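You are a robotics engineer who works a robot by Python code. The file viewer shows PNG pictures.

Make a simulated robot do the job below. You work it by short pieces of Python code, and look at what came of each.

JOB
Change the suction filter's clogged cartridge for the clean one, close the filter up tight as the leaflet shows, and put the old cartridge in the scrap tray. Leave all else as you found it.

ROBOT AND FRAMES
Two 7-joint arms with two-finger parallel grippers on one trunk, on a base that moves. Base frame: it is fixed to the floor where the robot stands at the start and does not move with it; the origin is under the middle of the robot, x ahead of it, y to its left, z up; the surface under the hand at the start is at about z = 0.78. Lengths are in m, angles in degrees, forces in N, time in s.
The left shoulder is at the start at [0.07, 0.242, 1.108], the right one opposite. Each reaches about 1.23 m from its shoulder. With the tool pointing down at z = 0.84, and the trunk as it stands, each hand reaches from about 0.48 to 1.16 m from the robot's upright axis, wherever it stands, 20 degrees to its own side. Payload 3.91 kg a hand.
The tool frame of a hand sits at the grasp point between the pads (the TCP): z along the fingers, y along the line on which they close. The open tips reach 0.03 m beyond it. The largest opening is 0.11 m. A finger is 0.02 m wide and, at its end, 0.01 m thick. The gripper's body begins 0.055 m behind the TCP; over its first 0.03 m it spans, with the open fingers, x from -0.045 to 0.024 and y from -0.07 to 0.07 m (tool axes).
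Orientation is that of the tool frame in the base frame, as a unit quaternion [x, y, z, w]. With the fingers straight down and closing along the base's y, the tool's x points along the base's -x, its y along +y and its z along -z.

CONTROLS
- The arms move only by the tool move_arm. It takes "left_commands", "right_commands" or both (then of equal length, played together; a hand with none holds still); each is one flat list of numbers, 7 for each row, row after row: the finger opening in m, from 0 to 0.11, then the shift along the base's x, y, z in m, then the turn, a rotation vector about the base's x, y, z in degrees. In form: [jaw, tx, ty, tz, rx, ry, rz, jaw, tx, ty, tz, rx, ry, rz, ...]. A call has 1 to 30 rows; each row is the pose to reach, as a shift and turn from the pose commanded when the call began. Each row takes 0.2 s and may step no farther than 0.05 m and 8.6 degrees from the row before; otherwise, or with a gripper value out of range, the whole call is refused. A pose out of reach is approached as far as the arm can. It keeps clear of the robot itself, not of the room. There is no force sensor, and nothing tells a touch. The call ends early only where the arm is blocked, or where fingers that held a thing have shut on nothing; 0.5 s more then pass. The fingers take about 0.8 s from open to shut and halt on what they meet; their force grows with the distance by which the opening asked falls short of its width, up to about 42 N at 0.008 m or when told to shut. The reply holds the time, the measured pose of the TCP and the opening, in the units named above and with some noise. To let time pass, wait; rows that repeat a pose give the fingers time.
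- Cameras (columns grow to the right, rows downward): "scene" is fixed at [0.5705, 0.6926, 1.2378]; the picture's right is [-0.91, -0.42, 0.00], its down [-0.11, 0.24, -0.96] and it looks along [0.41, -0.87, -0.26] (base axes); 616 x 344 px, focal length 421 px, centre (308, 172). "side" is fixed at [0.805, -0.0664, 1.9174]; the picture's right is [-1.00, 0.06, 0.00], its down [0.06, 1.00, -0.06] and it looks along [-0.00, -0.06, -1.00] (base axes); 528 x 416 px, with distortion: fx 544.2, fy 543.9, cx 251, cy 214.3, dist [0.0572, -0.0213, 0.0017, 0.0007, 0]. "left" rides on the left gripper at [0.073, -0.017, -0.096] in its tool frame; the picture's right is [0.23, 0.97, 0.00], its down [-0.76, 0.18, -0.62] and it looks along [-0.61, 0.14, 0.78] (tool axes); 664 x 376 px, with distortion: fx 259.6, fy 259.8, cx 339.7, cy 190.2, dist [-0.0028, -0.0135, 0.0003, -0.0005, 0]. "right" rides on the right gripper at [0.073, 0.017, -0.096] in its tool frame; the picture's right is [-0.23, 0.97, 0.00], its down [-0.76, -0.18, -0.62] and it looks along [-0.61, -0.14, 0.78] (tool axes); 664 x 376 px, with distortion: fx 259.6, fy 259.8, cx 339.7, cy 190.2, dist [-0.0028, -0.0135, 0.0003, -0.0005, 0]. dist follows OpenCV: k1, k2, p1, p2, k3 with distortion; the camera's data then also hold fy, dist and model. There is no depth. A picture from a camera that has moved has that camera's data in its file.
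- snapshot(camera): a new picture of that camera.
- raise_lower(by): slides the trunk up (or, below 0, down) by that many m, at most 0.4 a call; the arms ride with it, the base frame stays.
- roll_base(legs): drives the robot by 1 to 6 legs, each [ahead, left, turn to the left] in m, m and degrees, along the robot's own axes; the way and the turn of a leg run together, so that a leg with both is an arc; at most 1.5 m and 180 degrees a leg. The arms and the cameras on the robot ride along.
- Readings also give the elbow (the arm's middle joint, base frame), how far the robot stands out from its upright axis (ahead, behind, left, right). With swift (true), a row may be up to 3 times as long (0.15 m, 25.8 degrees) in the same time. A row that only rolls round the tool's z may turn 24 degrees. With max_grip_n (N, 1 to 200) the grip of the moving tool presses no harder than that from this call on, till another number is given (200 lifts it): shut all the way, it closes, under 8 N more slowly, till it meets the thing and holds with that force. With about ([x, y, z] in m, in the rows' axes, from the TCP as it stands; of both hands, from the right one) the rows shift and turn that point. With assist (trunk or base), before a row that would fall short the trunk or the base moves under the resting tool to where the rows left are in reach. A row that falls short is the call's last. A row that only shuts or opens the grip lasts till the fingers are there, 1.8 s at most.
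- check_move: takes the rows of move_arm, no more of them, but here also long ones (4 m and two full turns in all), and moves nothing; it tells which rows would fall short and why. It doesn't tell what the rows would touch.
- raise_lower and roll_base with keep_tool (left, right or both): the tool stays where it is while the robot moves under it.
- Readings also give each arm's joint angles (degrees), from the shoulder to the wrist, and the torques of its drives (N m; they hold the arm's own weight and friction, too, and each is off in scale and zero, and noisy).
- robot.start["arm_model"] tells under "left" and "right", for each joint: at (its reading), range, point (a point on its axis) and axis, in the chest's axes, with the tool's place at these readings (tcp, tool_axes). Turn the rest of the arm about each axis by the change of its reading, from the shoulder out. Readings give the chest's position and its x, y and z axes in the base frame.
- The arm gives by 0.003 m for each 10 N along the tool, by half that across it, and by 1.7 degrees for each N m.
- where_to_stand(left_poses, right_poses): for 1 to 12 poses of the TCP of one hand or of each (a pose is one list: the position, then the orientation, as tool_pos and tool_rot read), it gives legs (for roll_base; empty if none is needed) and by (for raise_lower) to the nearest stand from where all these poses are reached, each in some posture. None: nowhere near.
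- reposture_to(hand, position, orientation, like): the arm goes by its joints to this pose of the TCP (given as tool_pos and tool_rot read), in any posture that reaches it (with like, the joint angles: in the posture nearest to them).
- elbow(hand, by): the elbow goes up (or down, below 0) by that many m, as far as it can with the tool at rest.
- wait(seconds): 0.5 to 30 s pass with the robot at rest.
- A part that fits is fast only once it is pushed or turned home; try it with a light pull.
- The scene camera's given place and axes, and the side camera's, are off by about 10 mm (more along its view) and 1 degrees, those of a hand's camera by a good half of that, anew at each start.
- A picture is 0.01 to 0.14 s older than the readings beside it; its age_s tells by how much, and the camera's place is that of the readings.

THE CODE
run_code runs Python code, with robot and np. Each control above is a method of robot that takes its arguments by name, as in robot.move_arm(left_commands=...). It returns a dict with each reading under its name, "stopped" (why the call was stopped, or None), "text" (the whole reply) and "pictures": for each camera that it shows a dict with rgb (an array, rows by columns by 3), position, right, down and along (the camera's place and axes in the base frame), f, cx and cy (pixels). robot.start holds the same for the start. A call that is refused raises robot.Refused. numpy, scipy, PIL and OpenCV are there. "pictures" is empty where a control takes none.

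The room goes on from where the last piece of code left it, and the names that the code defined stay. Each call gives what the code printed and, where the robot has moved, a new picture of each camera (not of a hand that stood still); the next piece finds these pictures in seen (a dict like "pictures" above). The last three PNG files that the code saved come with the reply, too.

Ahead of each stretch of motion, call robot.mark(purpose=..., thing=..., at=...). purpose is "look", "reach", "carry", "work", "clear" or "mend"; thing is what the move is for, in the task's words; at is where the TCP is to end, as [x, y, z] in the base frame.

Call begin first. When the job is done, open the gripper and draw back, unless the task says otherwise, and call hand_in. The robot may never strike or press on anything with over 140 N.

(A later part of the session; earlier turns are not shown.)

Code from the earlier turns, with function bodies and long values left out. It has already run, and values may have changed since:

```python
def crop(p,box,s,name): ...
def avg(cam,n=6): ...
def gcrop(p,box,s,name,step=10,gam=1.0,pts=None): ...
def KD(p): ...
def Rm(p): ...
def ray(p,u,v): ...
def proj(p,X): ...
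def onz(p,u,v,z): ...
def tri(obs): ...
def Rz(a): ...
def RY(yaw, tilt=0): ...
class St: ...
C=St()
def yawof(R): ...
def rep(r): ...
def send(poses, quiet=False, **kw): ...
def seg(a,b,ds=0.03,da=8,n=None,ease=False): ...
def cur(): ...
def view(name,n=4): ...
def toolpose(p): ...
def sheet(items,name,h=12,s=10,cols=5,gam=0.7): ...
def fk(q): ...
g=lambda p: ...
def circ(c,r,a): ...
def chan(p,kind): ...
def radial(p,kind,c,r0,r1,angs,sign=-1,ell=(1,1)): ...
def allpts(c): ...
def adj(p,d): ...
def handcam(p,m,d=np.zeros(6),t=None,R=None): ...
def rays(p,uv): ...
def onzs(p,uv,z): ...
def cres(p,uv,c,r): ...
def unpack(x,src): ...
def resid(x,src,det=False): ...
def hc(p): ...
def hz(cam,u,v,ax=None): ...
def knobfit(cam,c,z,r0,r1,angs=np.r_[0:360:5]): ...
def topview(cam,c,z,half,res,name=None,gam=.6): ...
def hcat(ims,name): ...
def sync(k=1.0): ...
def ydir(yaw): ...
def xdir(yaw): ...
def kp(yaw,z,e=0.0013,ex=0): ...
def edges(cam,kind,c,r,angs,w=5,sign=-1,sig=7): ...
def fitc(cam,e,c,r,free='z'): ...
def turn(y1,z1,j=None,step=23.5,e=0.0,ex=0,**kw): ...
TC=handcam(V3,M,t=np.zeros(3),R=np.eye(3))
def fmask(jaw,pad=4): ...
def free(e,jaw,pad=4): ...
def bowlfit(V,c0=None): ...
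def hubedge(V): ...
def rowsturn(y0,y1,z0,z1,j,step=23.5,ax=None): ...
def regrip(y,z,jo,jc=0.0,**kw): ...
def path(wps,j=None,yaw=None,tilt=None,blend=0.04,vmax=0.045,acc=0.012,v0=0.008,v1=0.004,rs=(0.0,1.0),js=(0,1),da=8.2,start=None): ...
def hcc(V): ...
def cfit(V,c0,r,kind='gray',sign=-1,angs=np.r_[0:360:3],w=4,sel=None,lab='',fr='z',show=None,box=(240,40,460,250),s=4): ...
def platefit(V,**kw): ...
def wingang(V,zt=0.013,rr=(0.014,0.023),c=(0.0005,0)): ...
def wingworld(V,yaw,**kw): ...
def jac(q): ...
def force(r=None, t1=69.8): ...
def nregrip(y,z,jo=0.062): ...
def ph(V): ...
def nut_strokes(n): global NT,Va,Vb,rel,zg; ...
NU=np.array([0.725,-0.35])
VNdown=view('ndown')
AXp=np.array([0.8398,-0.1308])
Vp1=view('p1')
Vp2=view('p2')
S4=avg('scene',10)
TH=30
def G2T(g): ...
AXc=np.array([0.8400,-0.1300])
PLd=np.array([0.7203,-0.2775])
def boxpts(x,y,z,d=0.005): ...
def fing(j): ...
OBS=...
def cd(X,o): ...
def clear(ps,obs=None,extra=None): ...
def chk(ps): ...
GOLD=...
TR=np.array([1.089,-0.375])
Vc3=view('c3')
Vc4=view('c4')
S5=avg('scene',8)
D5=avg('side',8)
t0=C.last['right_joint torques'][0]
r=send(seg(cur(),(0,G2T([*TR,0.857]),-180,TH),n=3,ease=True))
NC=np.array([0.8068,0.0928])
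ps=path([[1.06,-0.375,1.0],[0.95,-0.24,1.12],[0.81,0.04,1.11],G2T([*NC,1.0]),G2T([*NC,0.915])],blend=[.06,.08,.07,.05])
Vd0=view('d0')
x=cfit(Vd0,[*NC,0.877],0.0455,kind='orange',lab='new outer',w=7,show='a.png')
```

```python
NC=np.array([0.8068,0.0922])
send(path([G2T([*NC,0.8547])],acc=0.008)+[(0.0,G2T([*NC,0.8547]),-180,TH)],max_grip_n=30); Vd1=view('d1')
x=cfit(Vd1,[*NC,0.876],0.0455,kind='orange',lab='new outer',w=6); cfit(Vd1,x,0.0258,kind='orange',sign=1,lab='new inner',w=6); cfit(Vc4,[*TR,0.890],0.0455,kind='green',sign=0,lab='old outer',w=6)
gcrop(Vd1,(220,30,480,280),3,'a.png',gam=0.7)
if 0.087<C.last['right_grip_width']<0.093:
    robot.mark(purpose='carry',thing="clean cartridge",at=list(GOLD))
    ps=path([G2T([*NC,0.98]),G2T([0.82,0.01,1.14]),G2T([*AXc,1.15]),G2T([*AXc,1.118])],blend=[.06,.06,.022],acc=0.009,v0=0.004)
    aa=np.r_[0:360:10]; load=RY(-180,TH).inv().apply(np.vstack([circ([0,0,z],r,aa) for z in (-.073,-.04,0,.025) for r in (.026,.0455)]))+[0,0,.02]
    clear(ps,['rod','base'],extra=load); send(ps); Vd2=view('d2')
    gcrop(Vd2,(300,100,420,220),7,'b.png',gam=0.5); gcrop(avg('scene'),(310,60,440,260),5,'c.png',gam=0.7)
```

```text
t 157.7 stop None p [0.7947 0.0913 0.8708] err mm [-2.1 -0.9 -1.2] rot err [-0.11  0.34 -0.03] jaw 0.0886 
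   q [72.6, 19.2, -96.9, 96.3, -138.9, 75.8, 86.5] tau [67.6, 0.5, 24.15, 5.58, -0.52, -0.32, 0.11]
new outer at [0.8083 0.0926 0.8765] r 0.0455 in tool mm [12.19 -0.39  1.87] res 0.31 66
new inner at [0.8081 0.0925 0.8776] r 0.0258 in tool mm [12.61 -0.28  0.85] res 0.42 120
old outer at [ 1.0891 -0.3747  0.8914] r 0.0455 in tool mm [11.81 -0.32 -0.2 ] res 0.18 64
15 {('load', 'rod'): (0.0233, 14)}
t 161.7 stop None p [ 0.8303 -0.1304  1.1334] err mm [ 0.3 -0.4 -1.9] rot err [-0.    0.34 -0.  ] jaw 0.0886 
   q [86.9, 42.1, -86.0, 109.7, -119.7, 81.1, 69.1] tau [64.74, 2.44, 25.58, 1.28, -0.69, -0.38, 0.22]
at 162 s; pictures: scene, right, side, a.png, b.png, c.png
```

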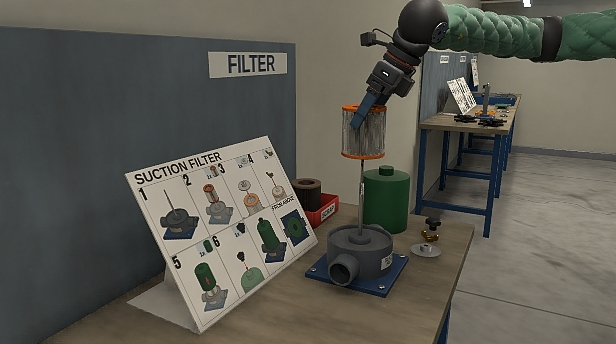

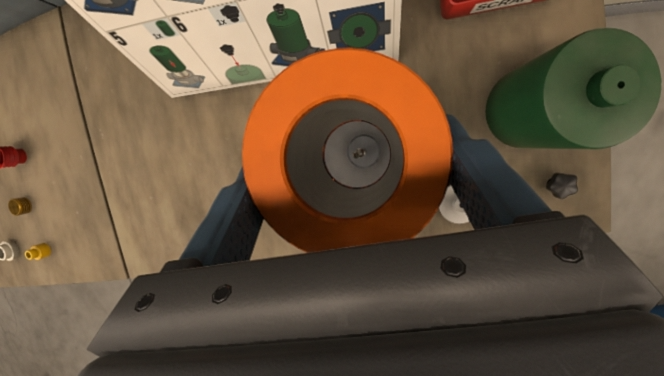

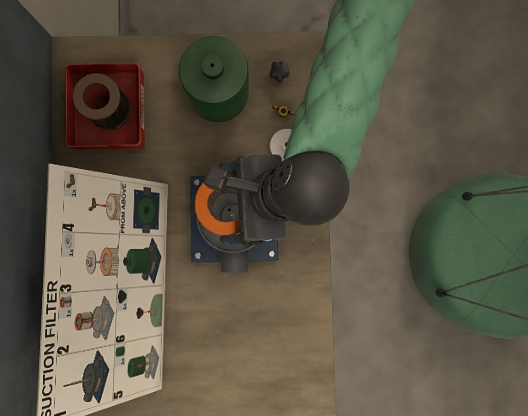

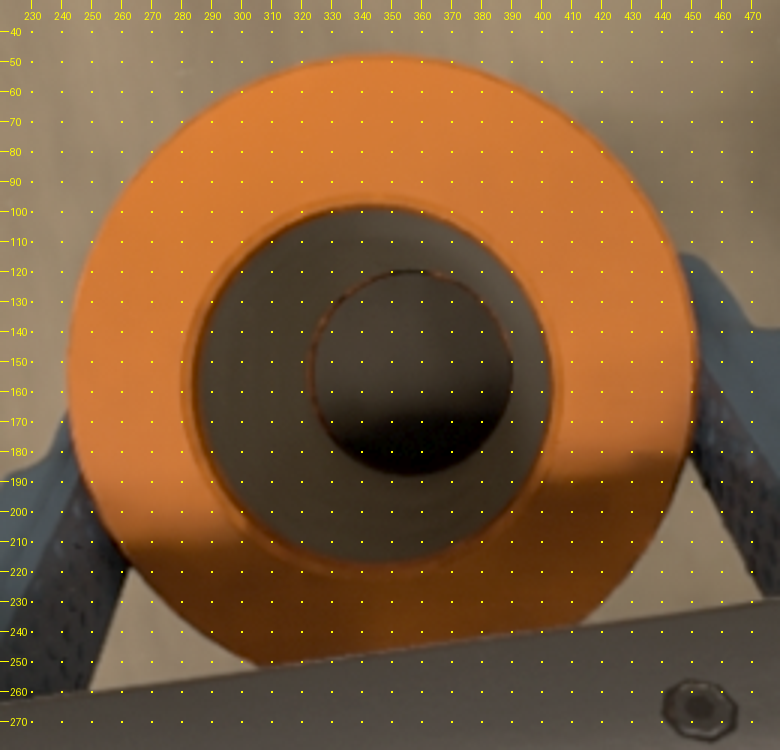

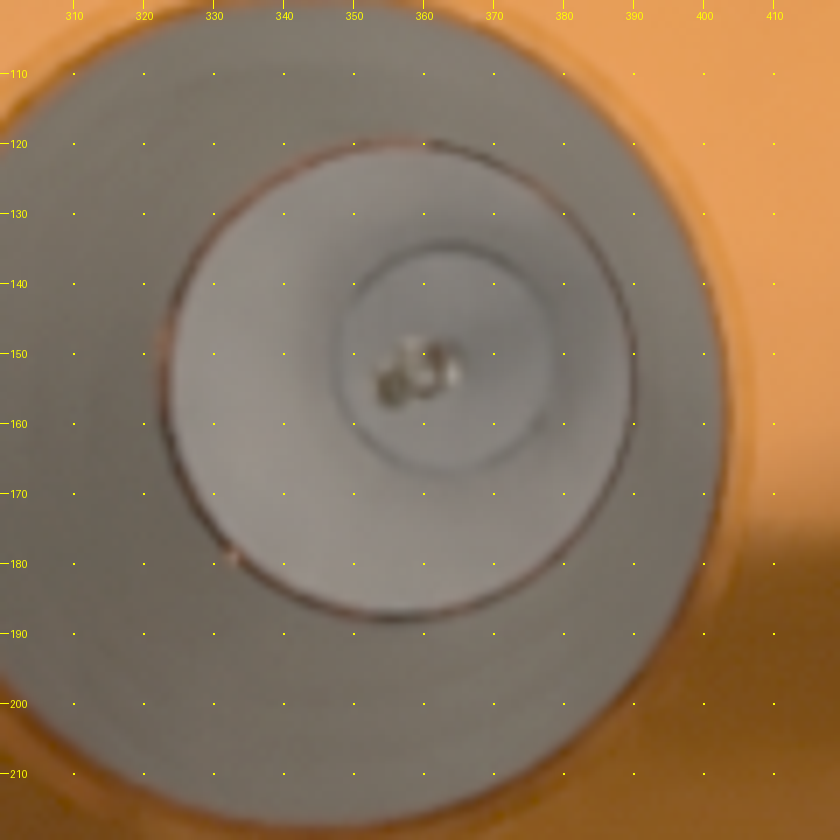

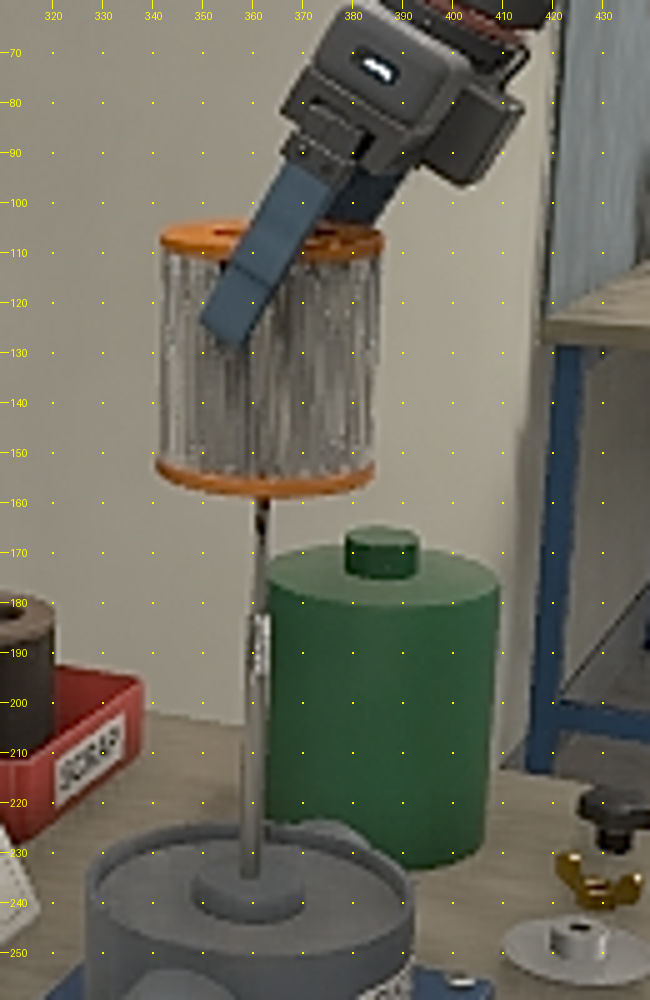

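```python
GN=GOLD+[-0.0011,-0.0003,0]
send(path([GN+[0,0,0.018]],acc=0.008,vmax=0.035)); Vd3=view('d3',8)
gcrop(Vd3,(300,100,420,220),7,'b.png',gam=0.4); gcrop(avg('scene'),(320,170,410,260),8,'c.png',gam=0.7)
x=cfit(Vd3,[*AXc,0.964],0.0455,kind='orange',lab='new outer',w=6)
```

```text
t 163.9 stop None p [ 0.8285 -0.1302  0.9591] err mm [-0.4  0.5 -1.2] rot err [ 0.22 -0.02  0.06] jaw 0.0886 
   q [76.3, 41.0, -91.8, 106.6, -132.5, 71.7, 73.2] tau [62.86, 4.97, 24.7, 4.21, -0.7, -0.35, 0.23]
new outer at [ 0.8401 -0.1304  0.9656] r 0.0455 in tool mm [12.3  -0.3   1.06] res 0.16 66
at 164 s; pictures: scene, right, side, b.png, c.png
```

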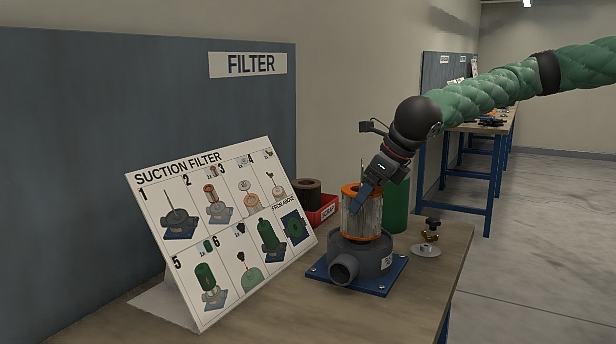

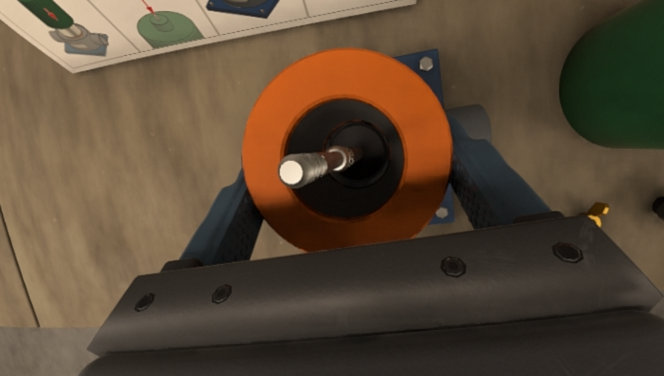

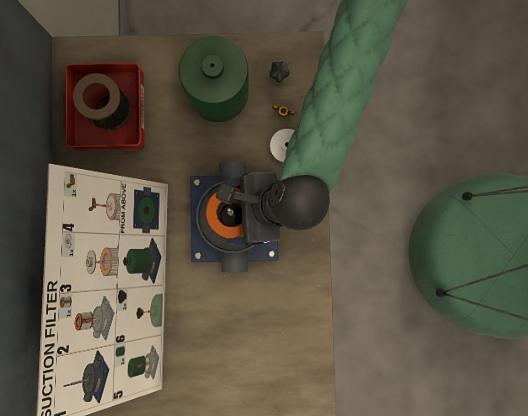

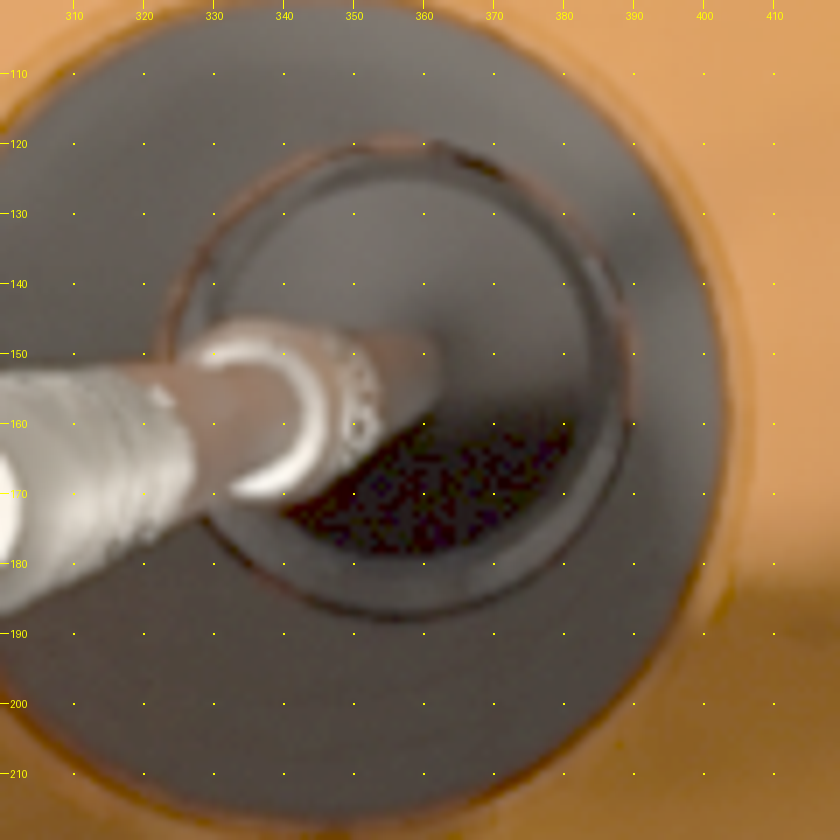

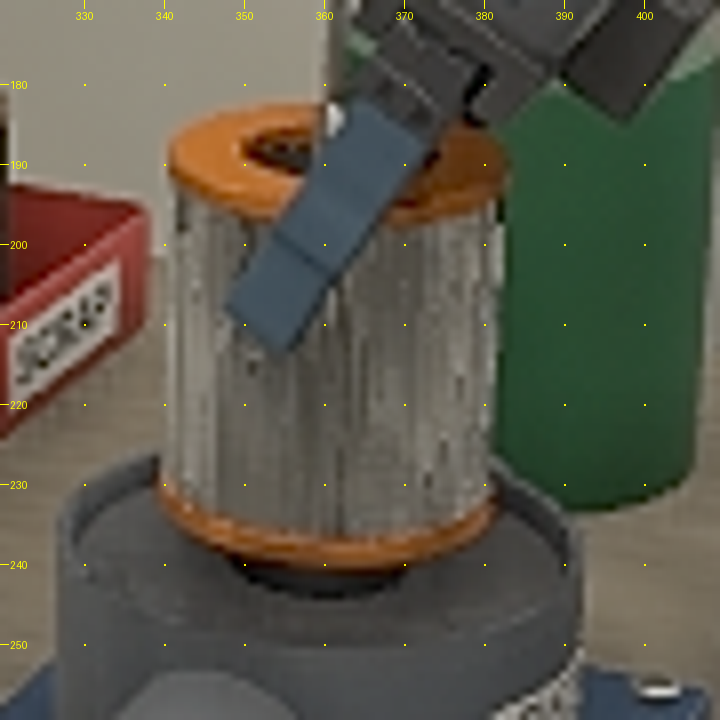

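```python
GN=GN+[0.0011,0.0002,0]
robot.mark(purpose='work',thing="clean cartridge",at=list(GN))
t0=C.last['right_joint torques'][0]
r=send([(0,GN+[0,0,dz],-180,TH) for dz in (.014,.009,.004,0,-.003)]); print(r['right_joint torques'][0]-t0); Vd4=view('d4',8)
gcrop(Vd4,(300,100,420,220),6,'b.png',gam=0.4); Sx=avg('scene'); gcrop(Sx,(320,170,410,260),7,'c.png',gam=0.7); gcrop(S4,(320,170,410,260),7,'a.png',gam=0.7)
```

```text
t 165.1 stop None p [ 0.8291 -0.13    0.9417] err mm [-0.9  0.5  2.4] rot err [ 0.03  0.09 -0.11] jaw 0.0886 
   q [75.0, 40.6, -92.1, 105.5, -133.6, 70.8, 73.2] tau [56.17, 7.02, 19.5, 3.43, -0.11, -0.11, 0.24]
-6.689999999999998
at 165 s; pictures: scene, right, side, b.png, c.png, a.png
```

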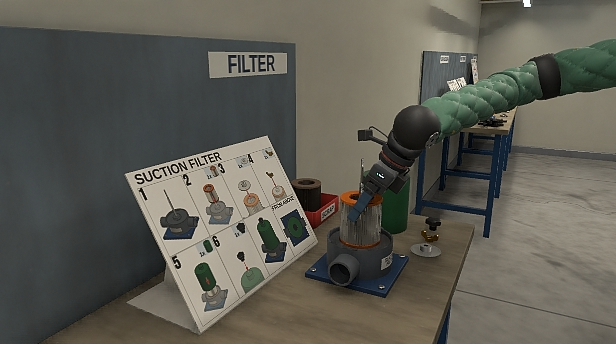

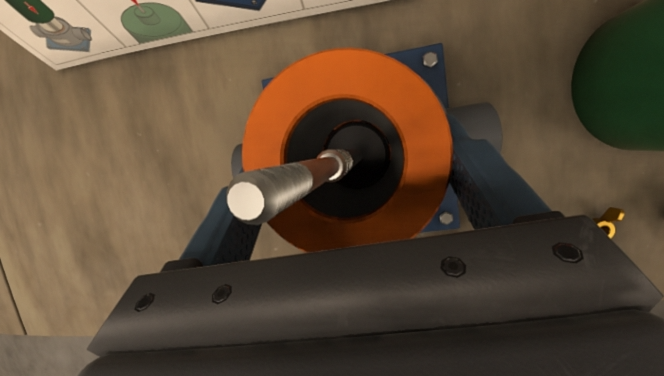

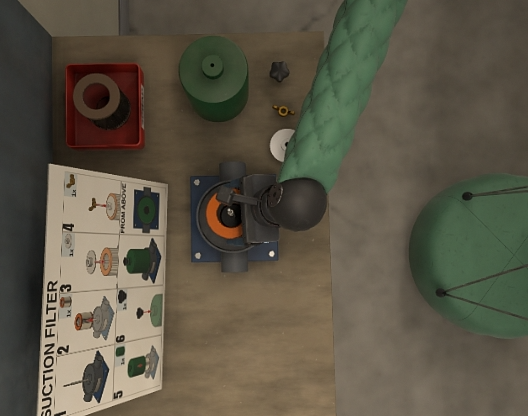

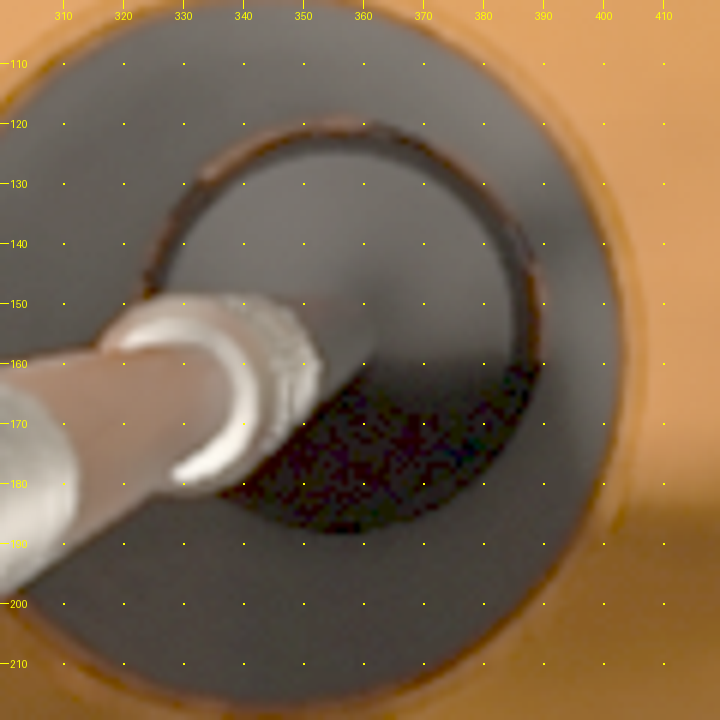

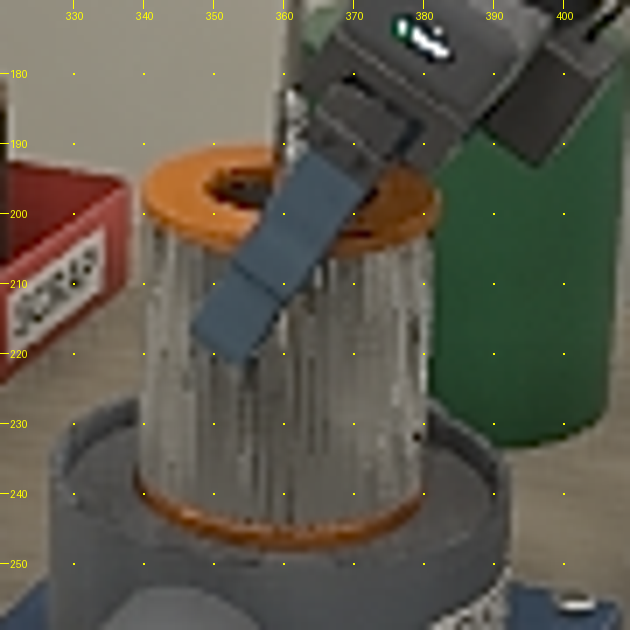

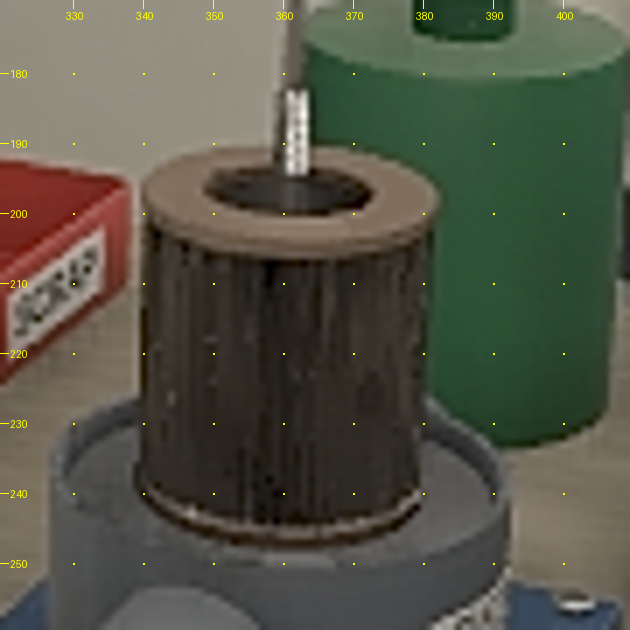

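```python
robot.mark(purpose='clear',thing="clean cartridge",at=list(GN))
send([(0.11,GN+[0,0,-0.001],-180,TH)],max_grip_n=200)
ps=path([G2T([AXc[0]-0.012,AXc[1],1.06]),[0.77,-0.17,1.085],[*PLd,0.97],[*PLd,0.826]],j=0.044,yaw=0,tilt=0,blend=[.03,.04,.06],rs=(.24,.76),js=(.3,.75))
del OBS['new']; clear(ps); chk(ps)
robot.mark(purpose='reach',thing="end plate",at=[*PLd,0.8195])
send(ps); Vq0=view('q0'); x=cfit(Vq0,[*PLd,0.7865],0.036,sign=0,lab='plate on bench',show='a.png')
Sx=avg('scene'); gcrop(Sx,(320,150,450,270),7,'c.png',gam=0.7)
```

```text
t 166.0 stop None p [ 0.8293 -0.1296  0.9395] err mm [-0.7  0.9 -1.8] rot err [ 0.03  0.09 -0.11] jaw 0.1098 
   q [75.0, 40.6, -92.1, 105.4, -133.6, 70.8, 73.2] tau [61.76, 5.2, 23.75, 4.01, -0.5, -0.43, 0.16]
31 {('body', 'rod'): (0.0121, 0), ('body', 'cart'): (0.0328, 0), ('cam', 'rod'): (0.0145, 0), ('fing', 'cart'): (0.0085, 0), ('body', 'base'): (0.039, 30)}
every row is in reach
t 173.1 stop None p [ 0.7201 -0.2776  0.8233] err mm [-0.2 -0.1 -2.7] rot err [0.11 0.   0.11] jaw 0.0447 
   q [74.5, 51.5, -101.3, 103.8, -106.4, 69.7, -123.8] tau [56.08, 9.3, 21.97, 4.4, -0.04, -0.26, 0.21]
plate on bench at [ 0.7196 -0.2765  0.7886] r 0.036 in tool mm [ 0.66  0.99 37.37] res 0.08 80
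at 173 s; pictures: scene, right, side, a.png, c.png
```

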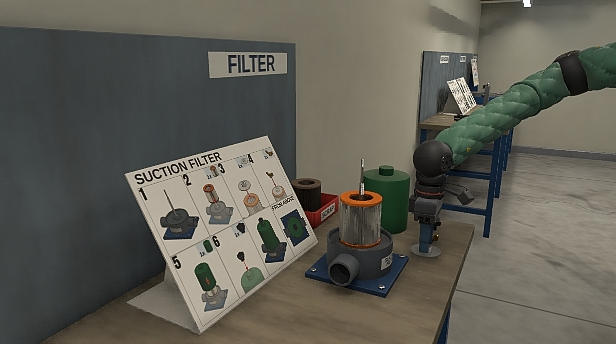

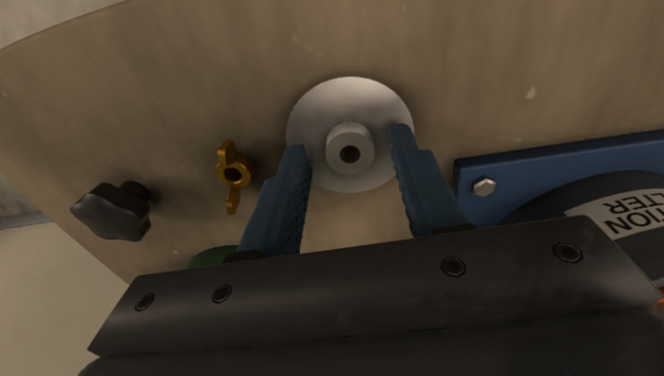

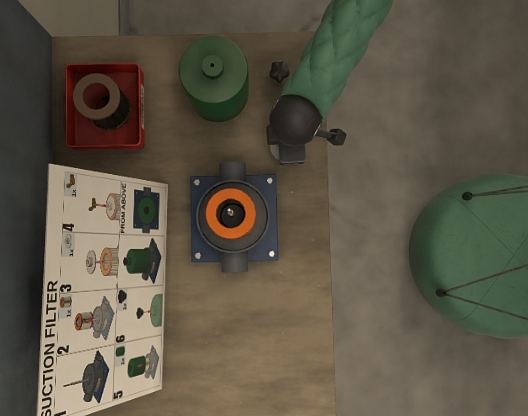

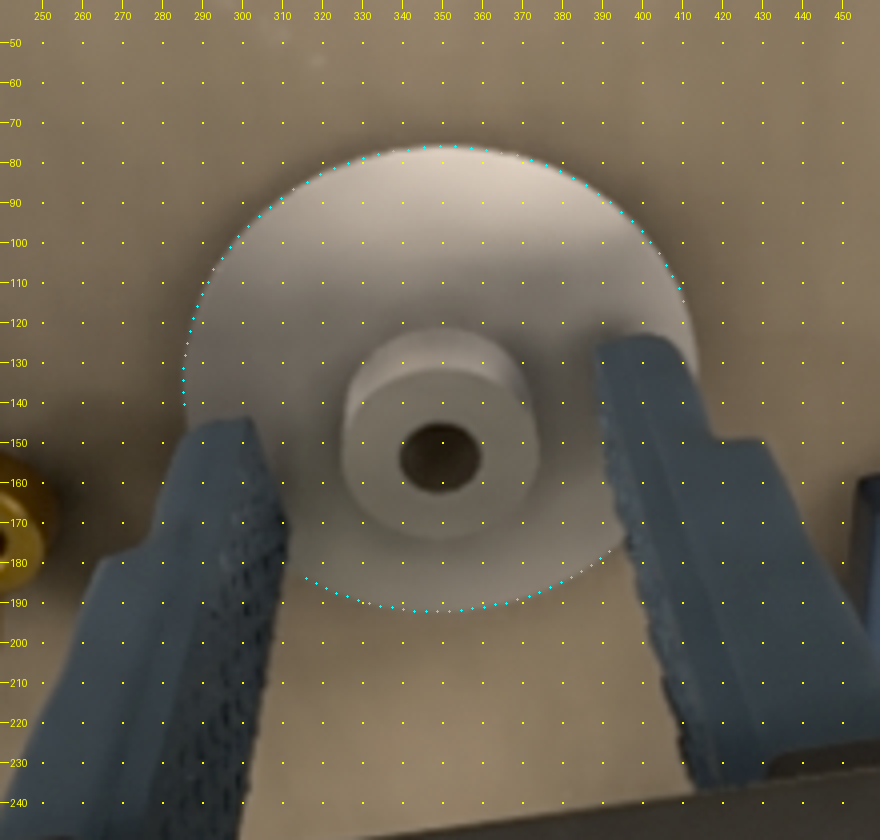

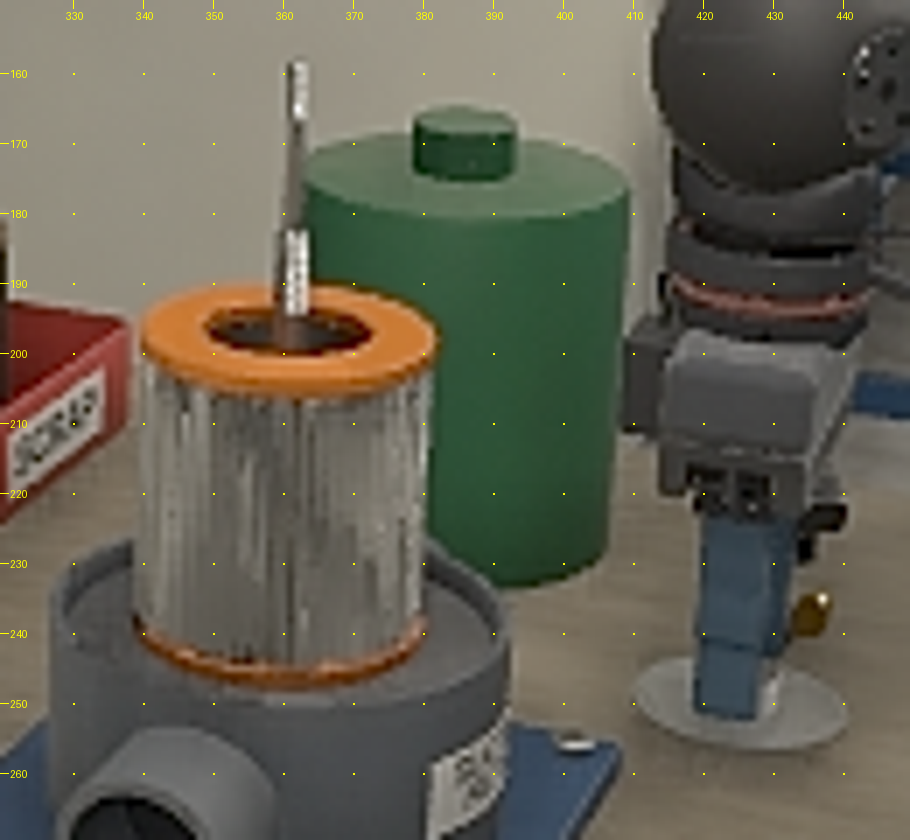

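```python
p=np.array([0.7200,-0.2767,0.8212])
send([(0.044,p,0,0),(0.0,p,0,0)]); Vq1=view('q1'); cfit(Vq1,[*p[:2],0.7885],0.036,sign=0,lab='plate gripped')
robot.mark(purpose='carry',thing="end plate",at=[*AXp,0.985])
AXq=np.array([0.8402,-0.1302])
ps=path([[*p[:2],0.96],[0.76,-0.23,1.085],[*AXq,1.11],[*AXq,1.08]],blend=[.06,.06,.022],acc=0.009,v0=0.004,v1=0.002)
load=np.vstack([circ([0,0,z],r,np.r_[0:360:10]) for z in (.033,.039) for r in (.012,.02,.028,.036)]); clear(ps,['rod','cart','base'],extra=load)
send(ps); Vq2=view('q2',6); S_q2=avg('scene',8)
gcrop(Vq2,(250,20,450,220),4,'a.png',gam=0.7); gcrop(Vp2,(250,20,450,220),4,'b.png',gam=0.7); gcrop(S_q2,(330,130,395,215),10,'c.png',gam=0.7,step=5)
cfit(Vq2,[*AXq,1.048],0.036,sign=0,lab='held plate',kind='orange')
cfit(Vq2,[*AXq,0.948],0.0455,kind='orange',lab='cart',sel=lambda e:e[:,1]<95,fr='r')
```

```text
t 174.0 stop None p [ 0.7193 -0.2774  0.8187] err mm [-0.7 -0.7 -2.5] rot err [0.23 0.11 0.11] jaw 0.0249 
   q [74.2, 51.2, -101.3, 103.4, -106.4, 69.4, -123.9] tau [54.29, 8.26, 20.9, 3.05, 0.07, -0.15, 0.16]
plate gripped at [ 0.7195 -0.2768  0.7881] r 0.036 in tool mm [ 0.49 -0.09 33.15] res 0.08 79
14 {('body', 'base'): (0.0378, 0), ('load', 'rod'): (0.009, 13)}
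t 177.3 stop None p [ 0.8409 -0.1313  1.0778] err mm [ 0.7 -1.1 -2.2] rot err [0.11 0.11 0.11] jaw 0.0249 
   q [89.4, 36.3, -92.2, 94.0, -91.1, 87.2, -122.4] tau [70.71, 2.0, 25.11, 0.59, 0.06, -0.26, 0.18]
held plate at [ 0.839  -0.1301  1.0475] r 0.036 in tool mm [ 1.21  0.06 32.47] res 0.57 80
cart at [ 0.8417 -0.1295  0.948 ] r 0.0454 in tool mm [ -1.55   0.67 132.  ] res 0.1 62
at 177 s; pictures: scene, right, side, a.png, b.png, c.png
```

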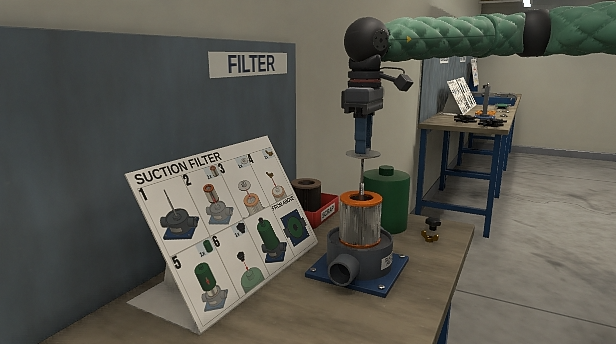

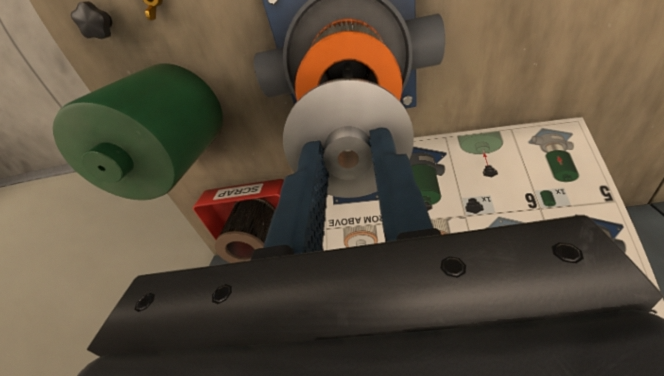

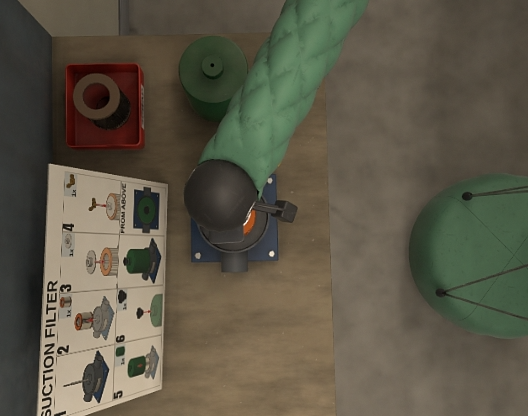

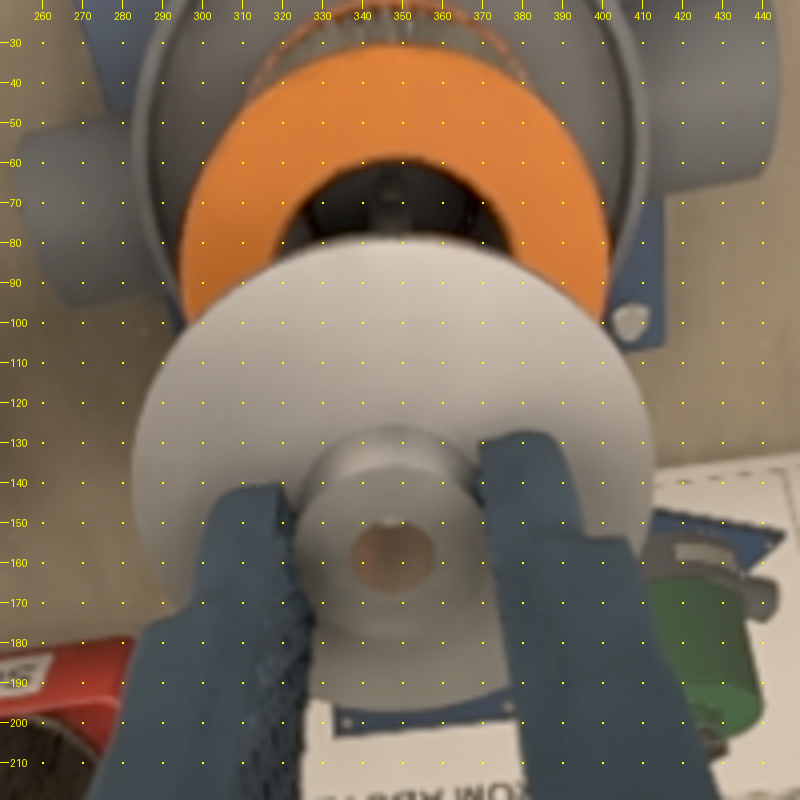

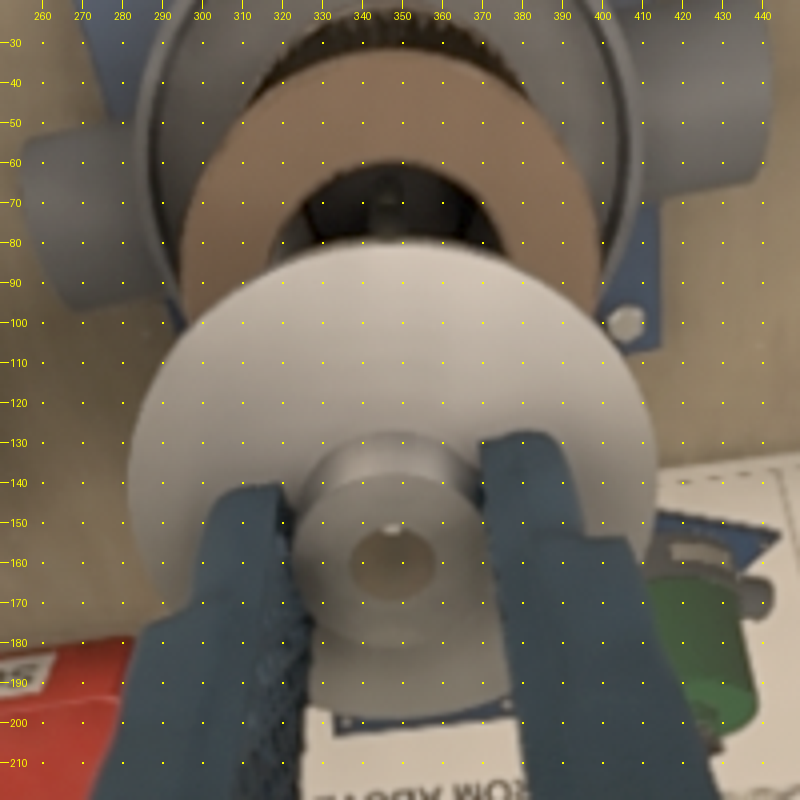

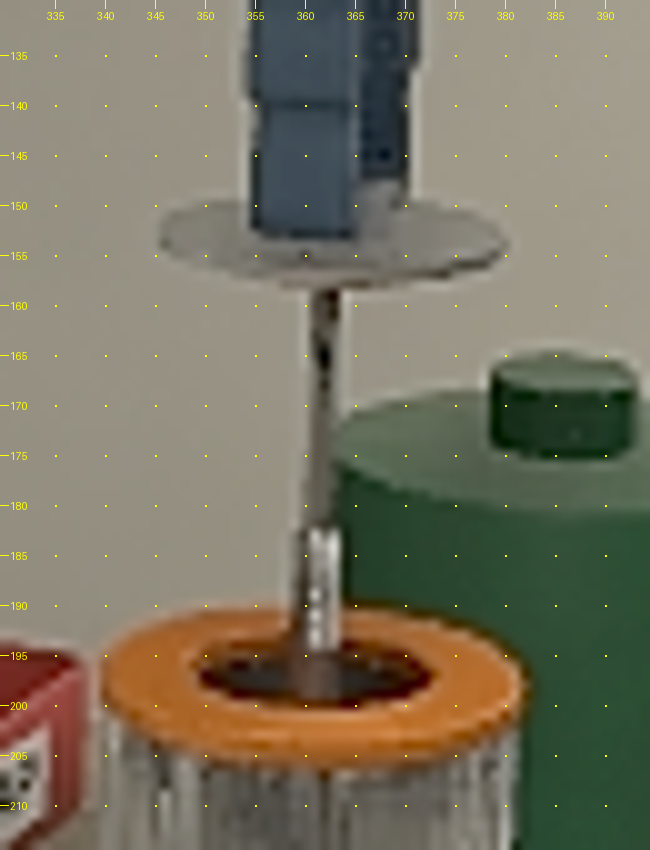

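```python
AXq=np.array([0.8407,-0.1301])
send(path([[*AXq,1.026]],acc=0.005,v0=0.003,v1=0.002)); print(force().round(1)); Vq3=view('q3',8)
gcrop(Vq3,(315,125,380,205),10,'a.png',gam=0.7,step=5,pts=proj(TC,[[0,0,z] for z in np.arange(-.02,.022,.004)])); gcrop(Vp1,(315,125,380,205),10,'b.png',gam=0.7,step=5,pts=proj(TC,[[0,0,z] for z in np.arange(-.02,.022,.004)]))
cfit(Vq3,[*AXq,0.948],0.0455,kind='orange',lab='cart',sel=lambda e:e[:,1]<85,fr='r')
S_q3=avg('scene',8);gcrop(S_q3,(330,140,395,215),10,'c.png',gam=0.7,step=5)
```

```text
t 178.8 stop None p [ 0.8395 -0.1306  1.0243] err mm [-1.2 -0.5 -1.7] rot err [0.   0.11 0.23] jaw 0.0249 
   q [87.4, 35.9, -94.7, 93.4, -92.9, 83.7, -122.4] tau [70.86, 2.4, 25.37, 1.09, 0.04, -0.31, 0.2]
[0.1 0.2 1.4]
cart at [ 0.8415 -0.1296  0.948 ] r 0.0448 in tool mm [-0.75  0.51 78.  ] res 0.1 41
at 179 s; pictures: scene, right, side, a.png, b.png, c.png
```

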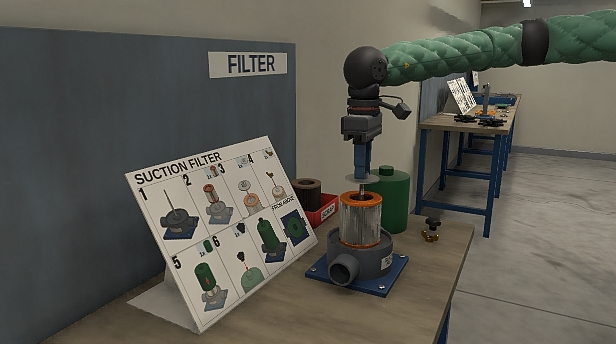

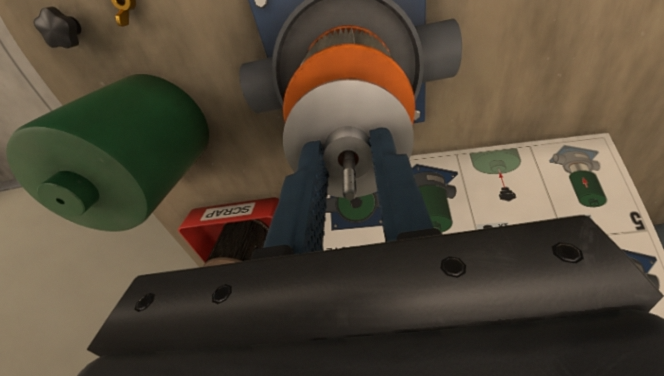

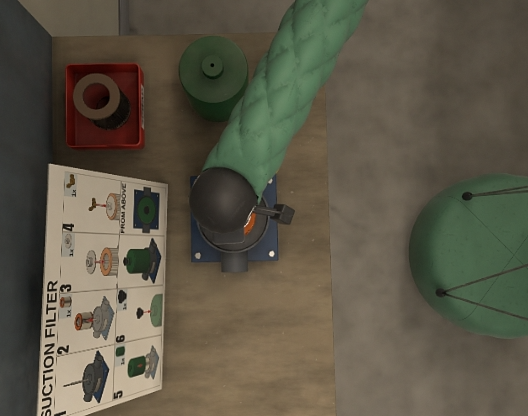

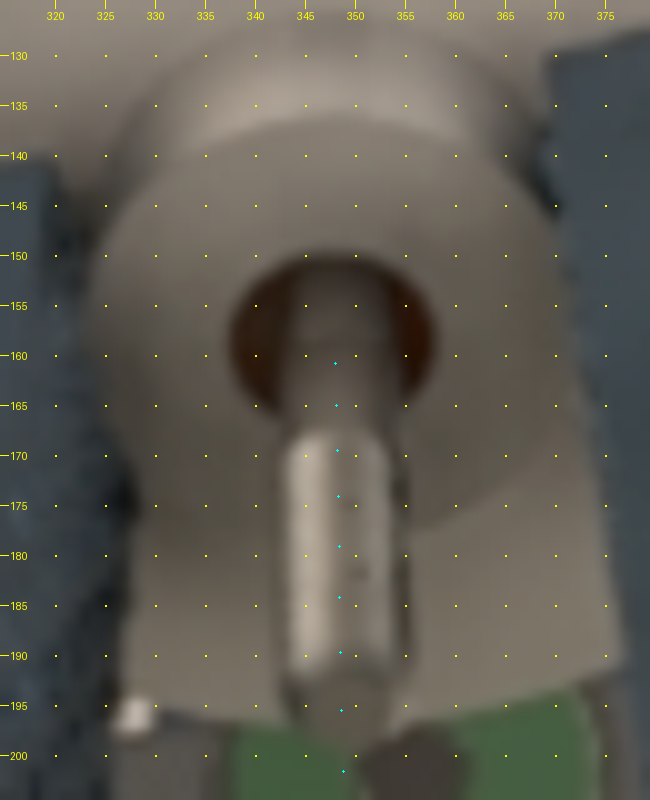

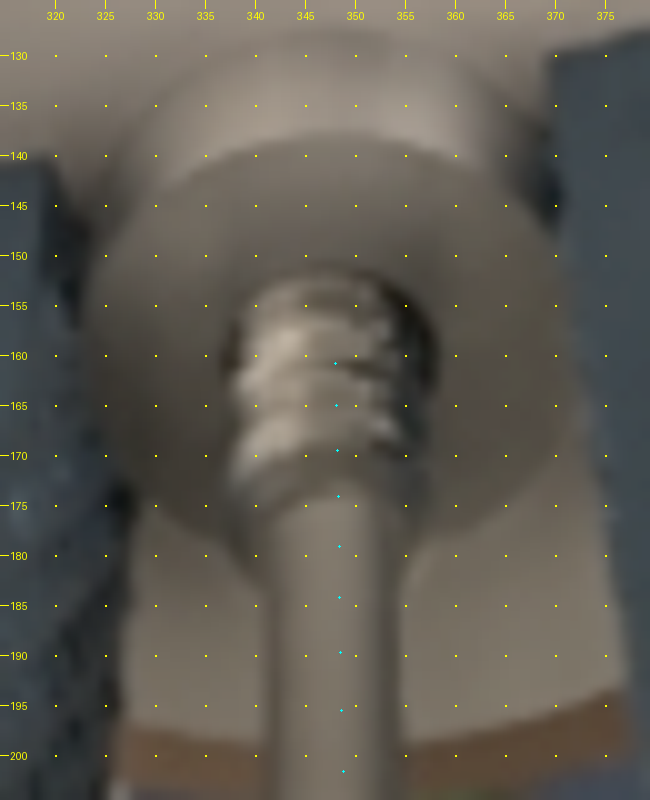

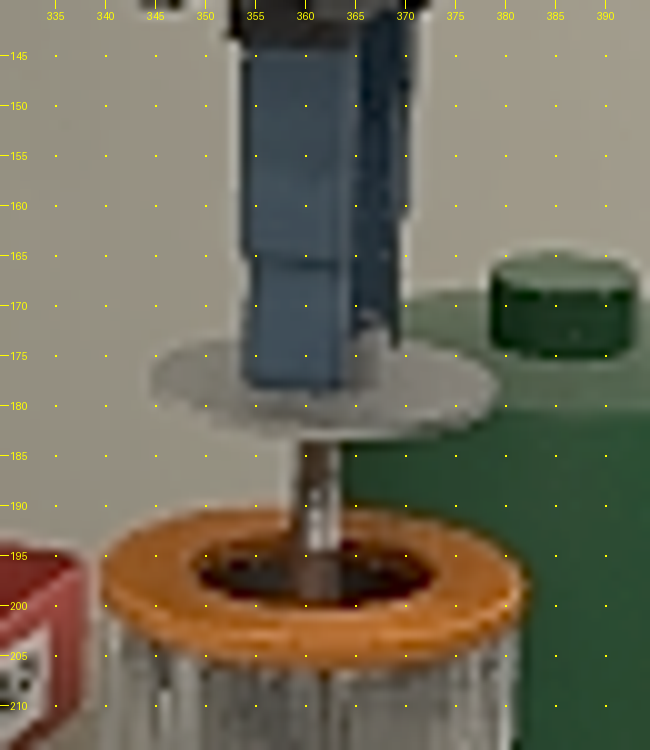

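```python
AXq=np.array([0.8413,-0.1297])
r=send([(0,np.r_[AXq,z],0,0) for z in (1.023,1.019,1.015,1.011)]); F=force(); print(F.round(1))
if F[2]>-8:
    r=send([(0,np.r_[AXq,z],0,0) for z in (1.004,0.996,0.989,0.9855)]); print(force().round(1))
Vq4=view('q4',8); gcrop(Vq4,(270,70,430,230),4,'a.png',gam=0.7)
S_q4=avg('scene',8);gcrop(S_q4,(330,140,395,215),10,'c.png',gam=0.7,step=5)
```

```text
t 180.0 stop None p [ 0.842  -0.13    1.0108] err mm [ 0.7 -0.3 -0.2] rot err [0.   0.46 0.23] jaw 0.0249 
   q [86.5, 35.5, -95.0, 92.5, -93.4, 83.0, -122.8] tau [71.0, 1.17, 25.06, -1.18, -0.71, -0.76, 0.16]
[ 4.2  0.1 -0.1]
t 181.0 stop None p [ 0.8399 -0.1302  0.985 ] err mm [-1.4 -0.5 -0.5] rot err [-0.11  0.34  0.11] jaw 0.0249 
   q [85.1, 35.2, -95.6, 92.0, -94.7, 81.7, -122.7] tau [67.29, -0.24, 23.72, 0.36, -0.29, -1.26, 0.22]
[ 3.9  3.1 -4.9]
at 181 s; pictures: scene, right, side, a.png, c.png
```

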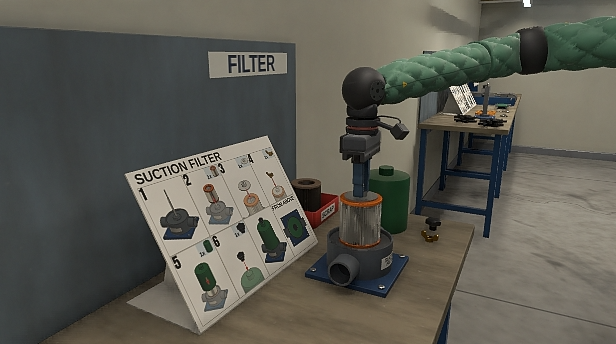

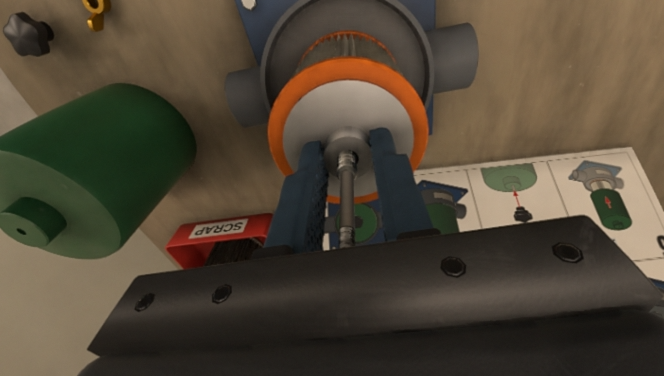

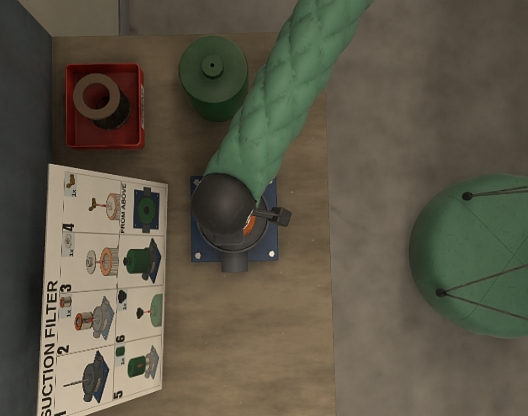

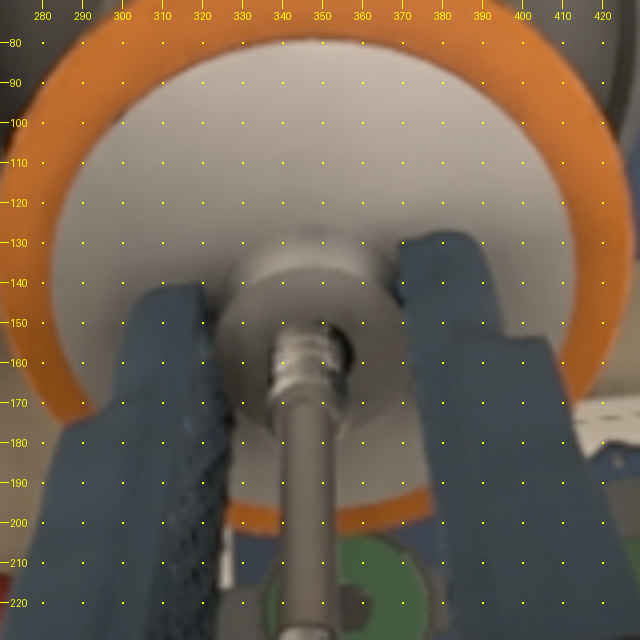

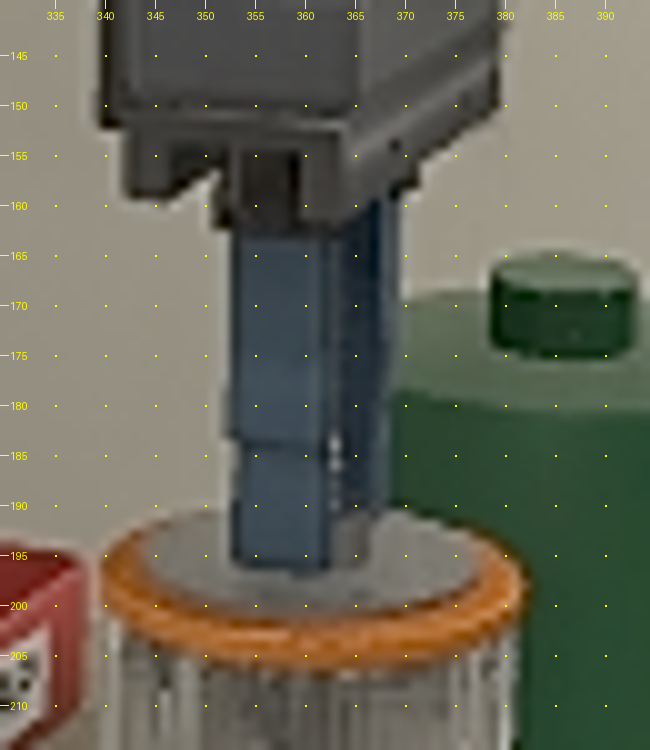

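```python
robot.mark(purpose='clear',thing="end plate",at=[0.8404,-0.1302,0.9865])
send([(0.044,np.array([0.8404,-0.1302,0.9865]),0,0)])
ps=path([[0.8404,-0.1302,1.105],[0.76,-0.28,1.06],[*NU,0.93],[*NU,0.818]],j=0.04,blend=[.035,.07,.06],v1=0.002); clear(ps)
robot.mark(purpose='reach',thing="wing nut",at=[*NU,0.812])
send(ps); Vr0=view('r0',6); S6=avg('scene',8)
def nutfit(V,c0,**kw): return cfit(V,c0,0.0056,kind='gray',sign=0,fr='r',w=2.5,lab='nut bore',**kw)
gcrop(Vr0,(300,100,400,215),7,'a.png',gam=0.6,step=5,pts=proj(TC,np.vstack([circ([0,0,0.0265],r,np.r_[0:360:20]) for r in (.0056,.0102)])))
gcrop(VNdown,(300,100,400,215),7,'b.png',gam=0.6,step=5,pts=proj(TC,np.vstack([circ([0,0,0.020],r,np.r_[0:360:20]) for r in (.0056,.0102)])))
gcrop(S6,(330,150,395,215),10,'c.png',gam=0.7,step=5)
```

```text
t 181.9 stop None p [ 0.8392 -0.1288  0.9859] err mm [-1.2  1.4 -0.6] rot err [-0.11  0.23  0.11] jaw 0.0439 
   q [85.1, 35.4, -95.6, 92.4, -94.8, 81.6, -122.6] tau [68.86, 1.7, 24.33, 1.06, 0.16, -0.29, 0.15]
15 {('body', 'rod'): (0.0112, 0), ('fing', 'rod'): (0.014, 3), ('fing', 'cart'): (0.0092, 0), ('body', 'bowl'): (0.025, 14)}
t 185.9 stop None p [ 0.7257 -0.3509  0.8166] err mm [ 0.7 -0.9 -1.4] rot err [0.11 0.23 0.11] jaw 0.0407 
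   q [74.8, 56.5, -101.6, 101.8, -104.5, 67.9, -131.0] tau [53.53, 9.04, 21.87, 3.59, 0.15, -0.18, 0.12]
at 186 s; pictures: scene, right, side, a.png, b.png, c.png
```

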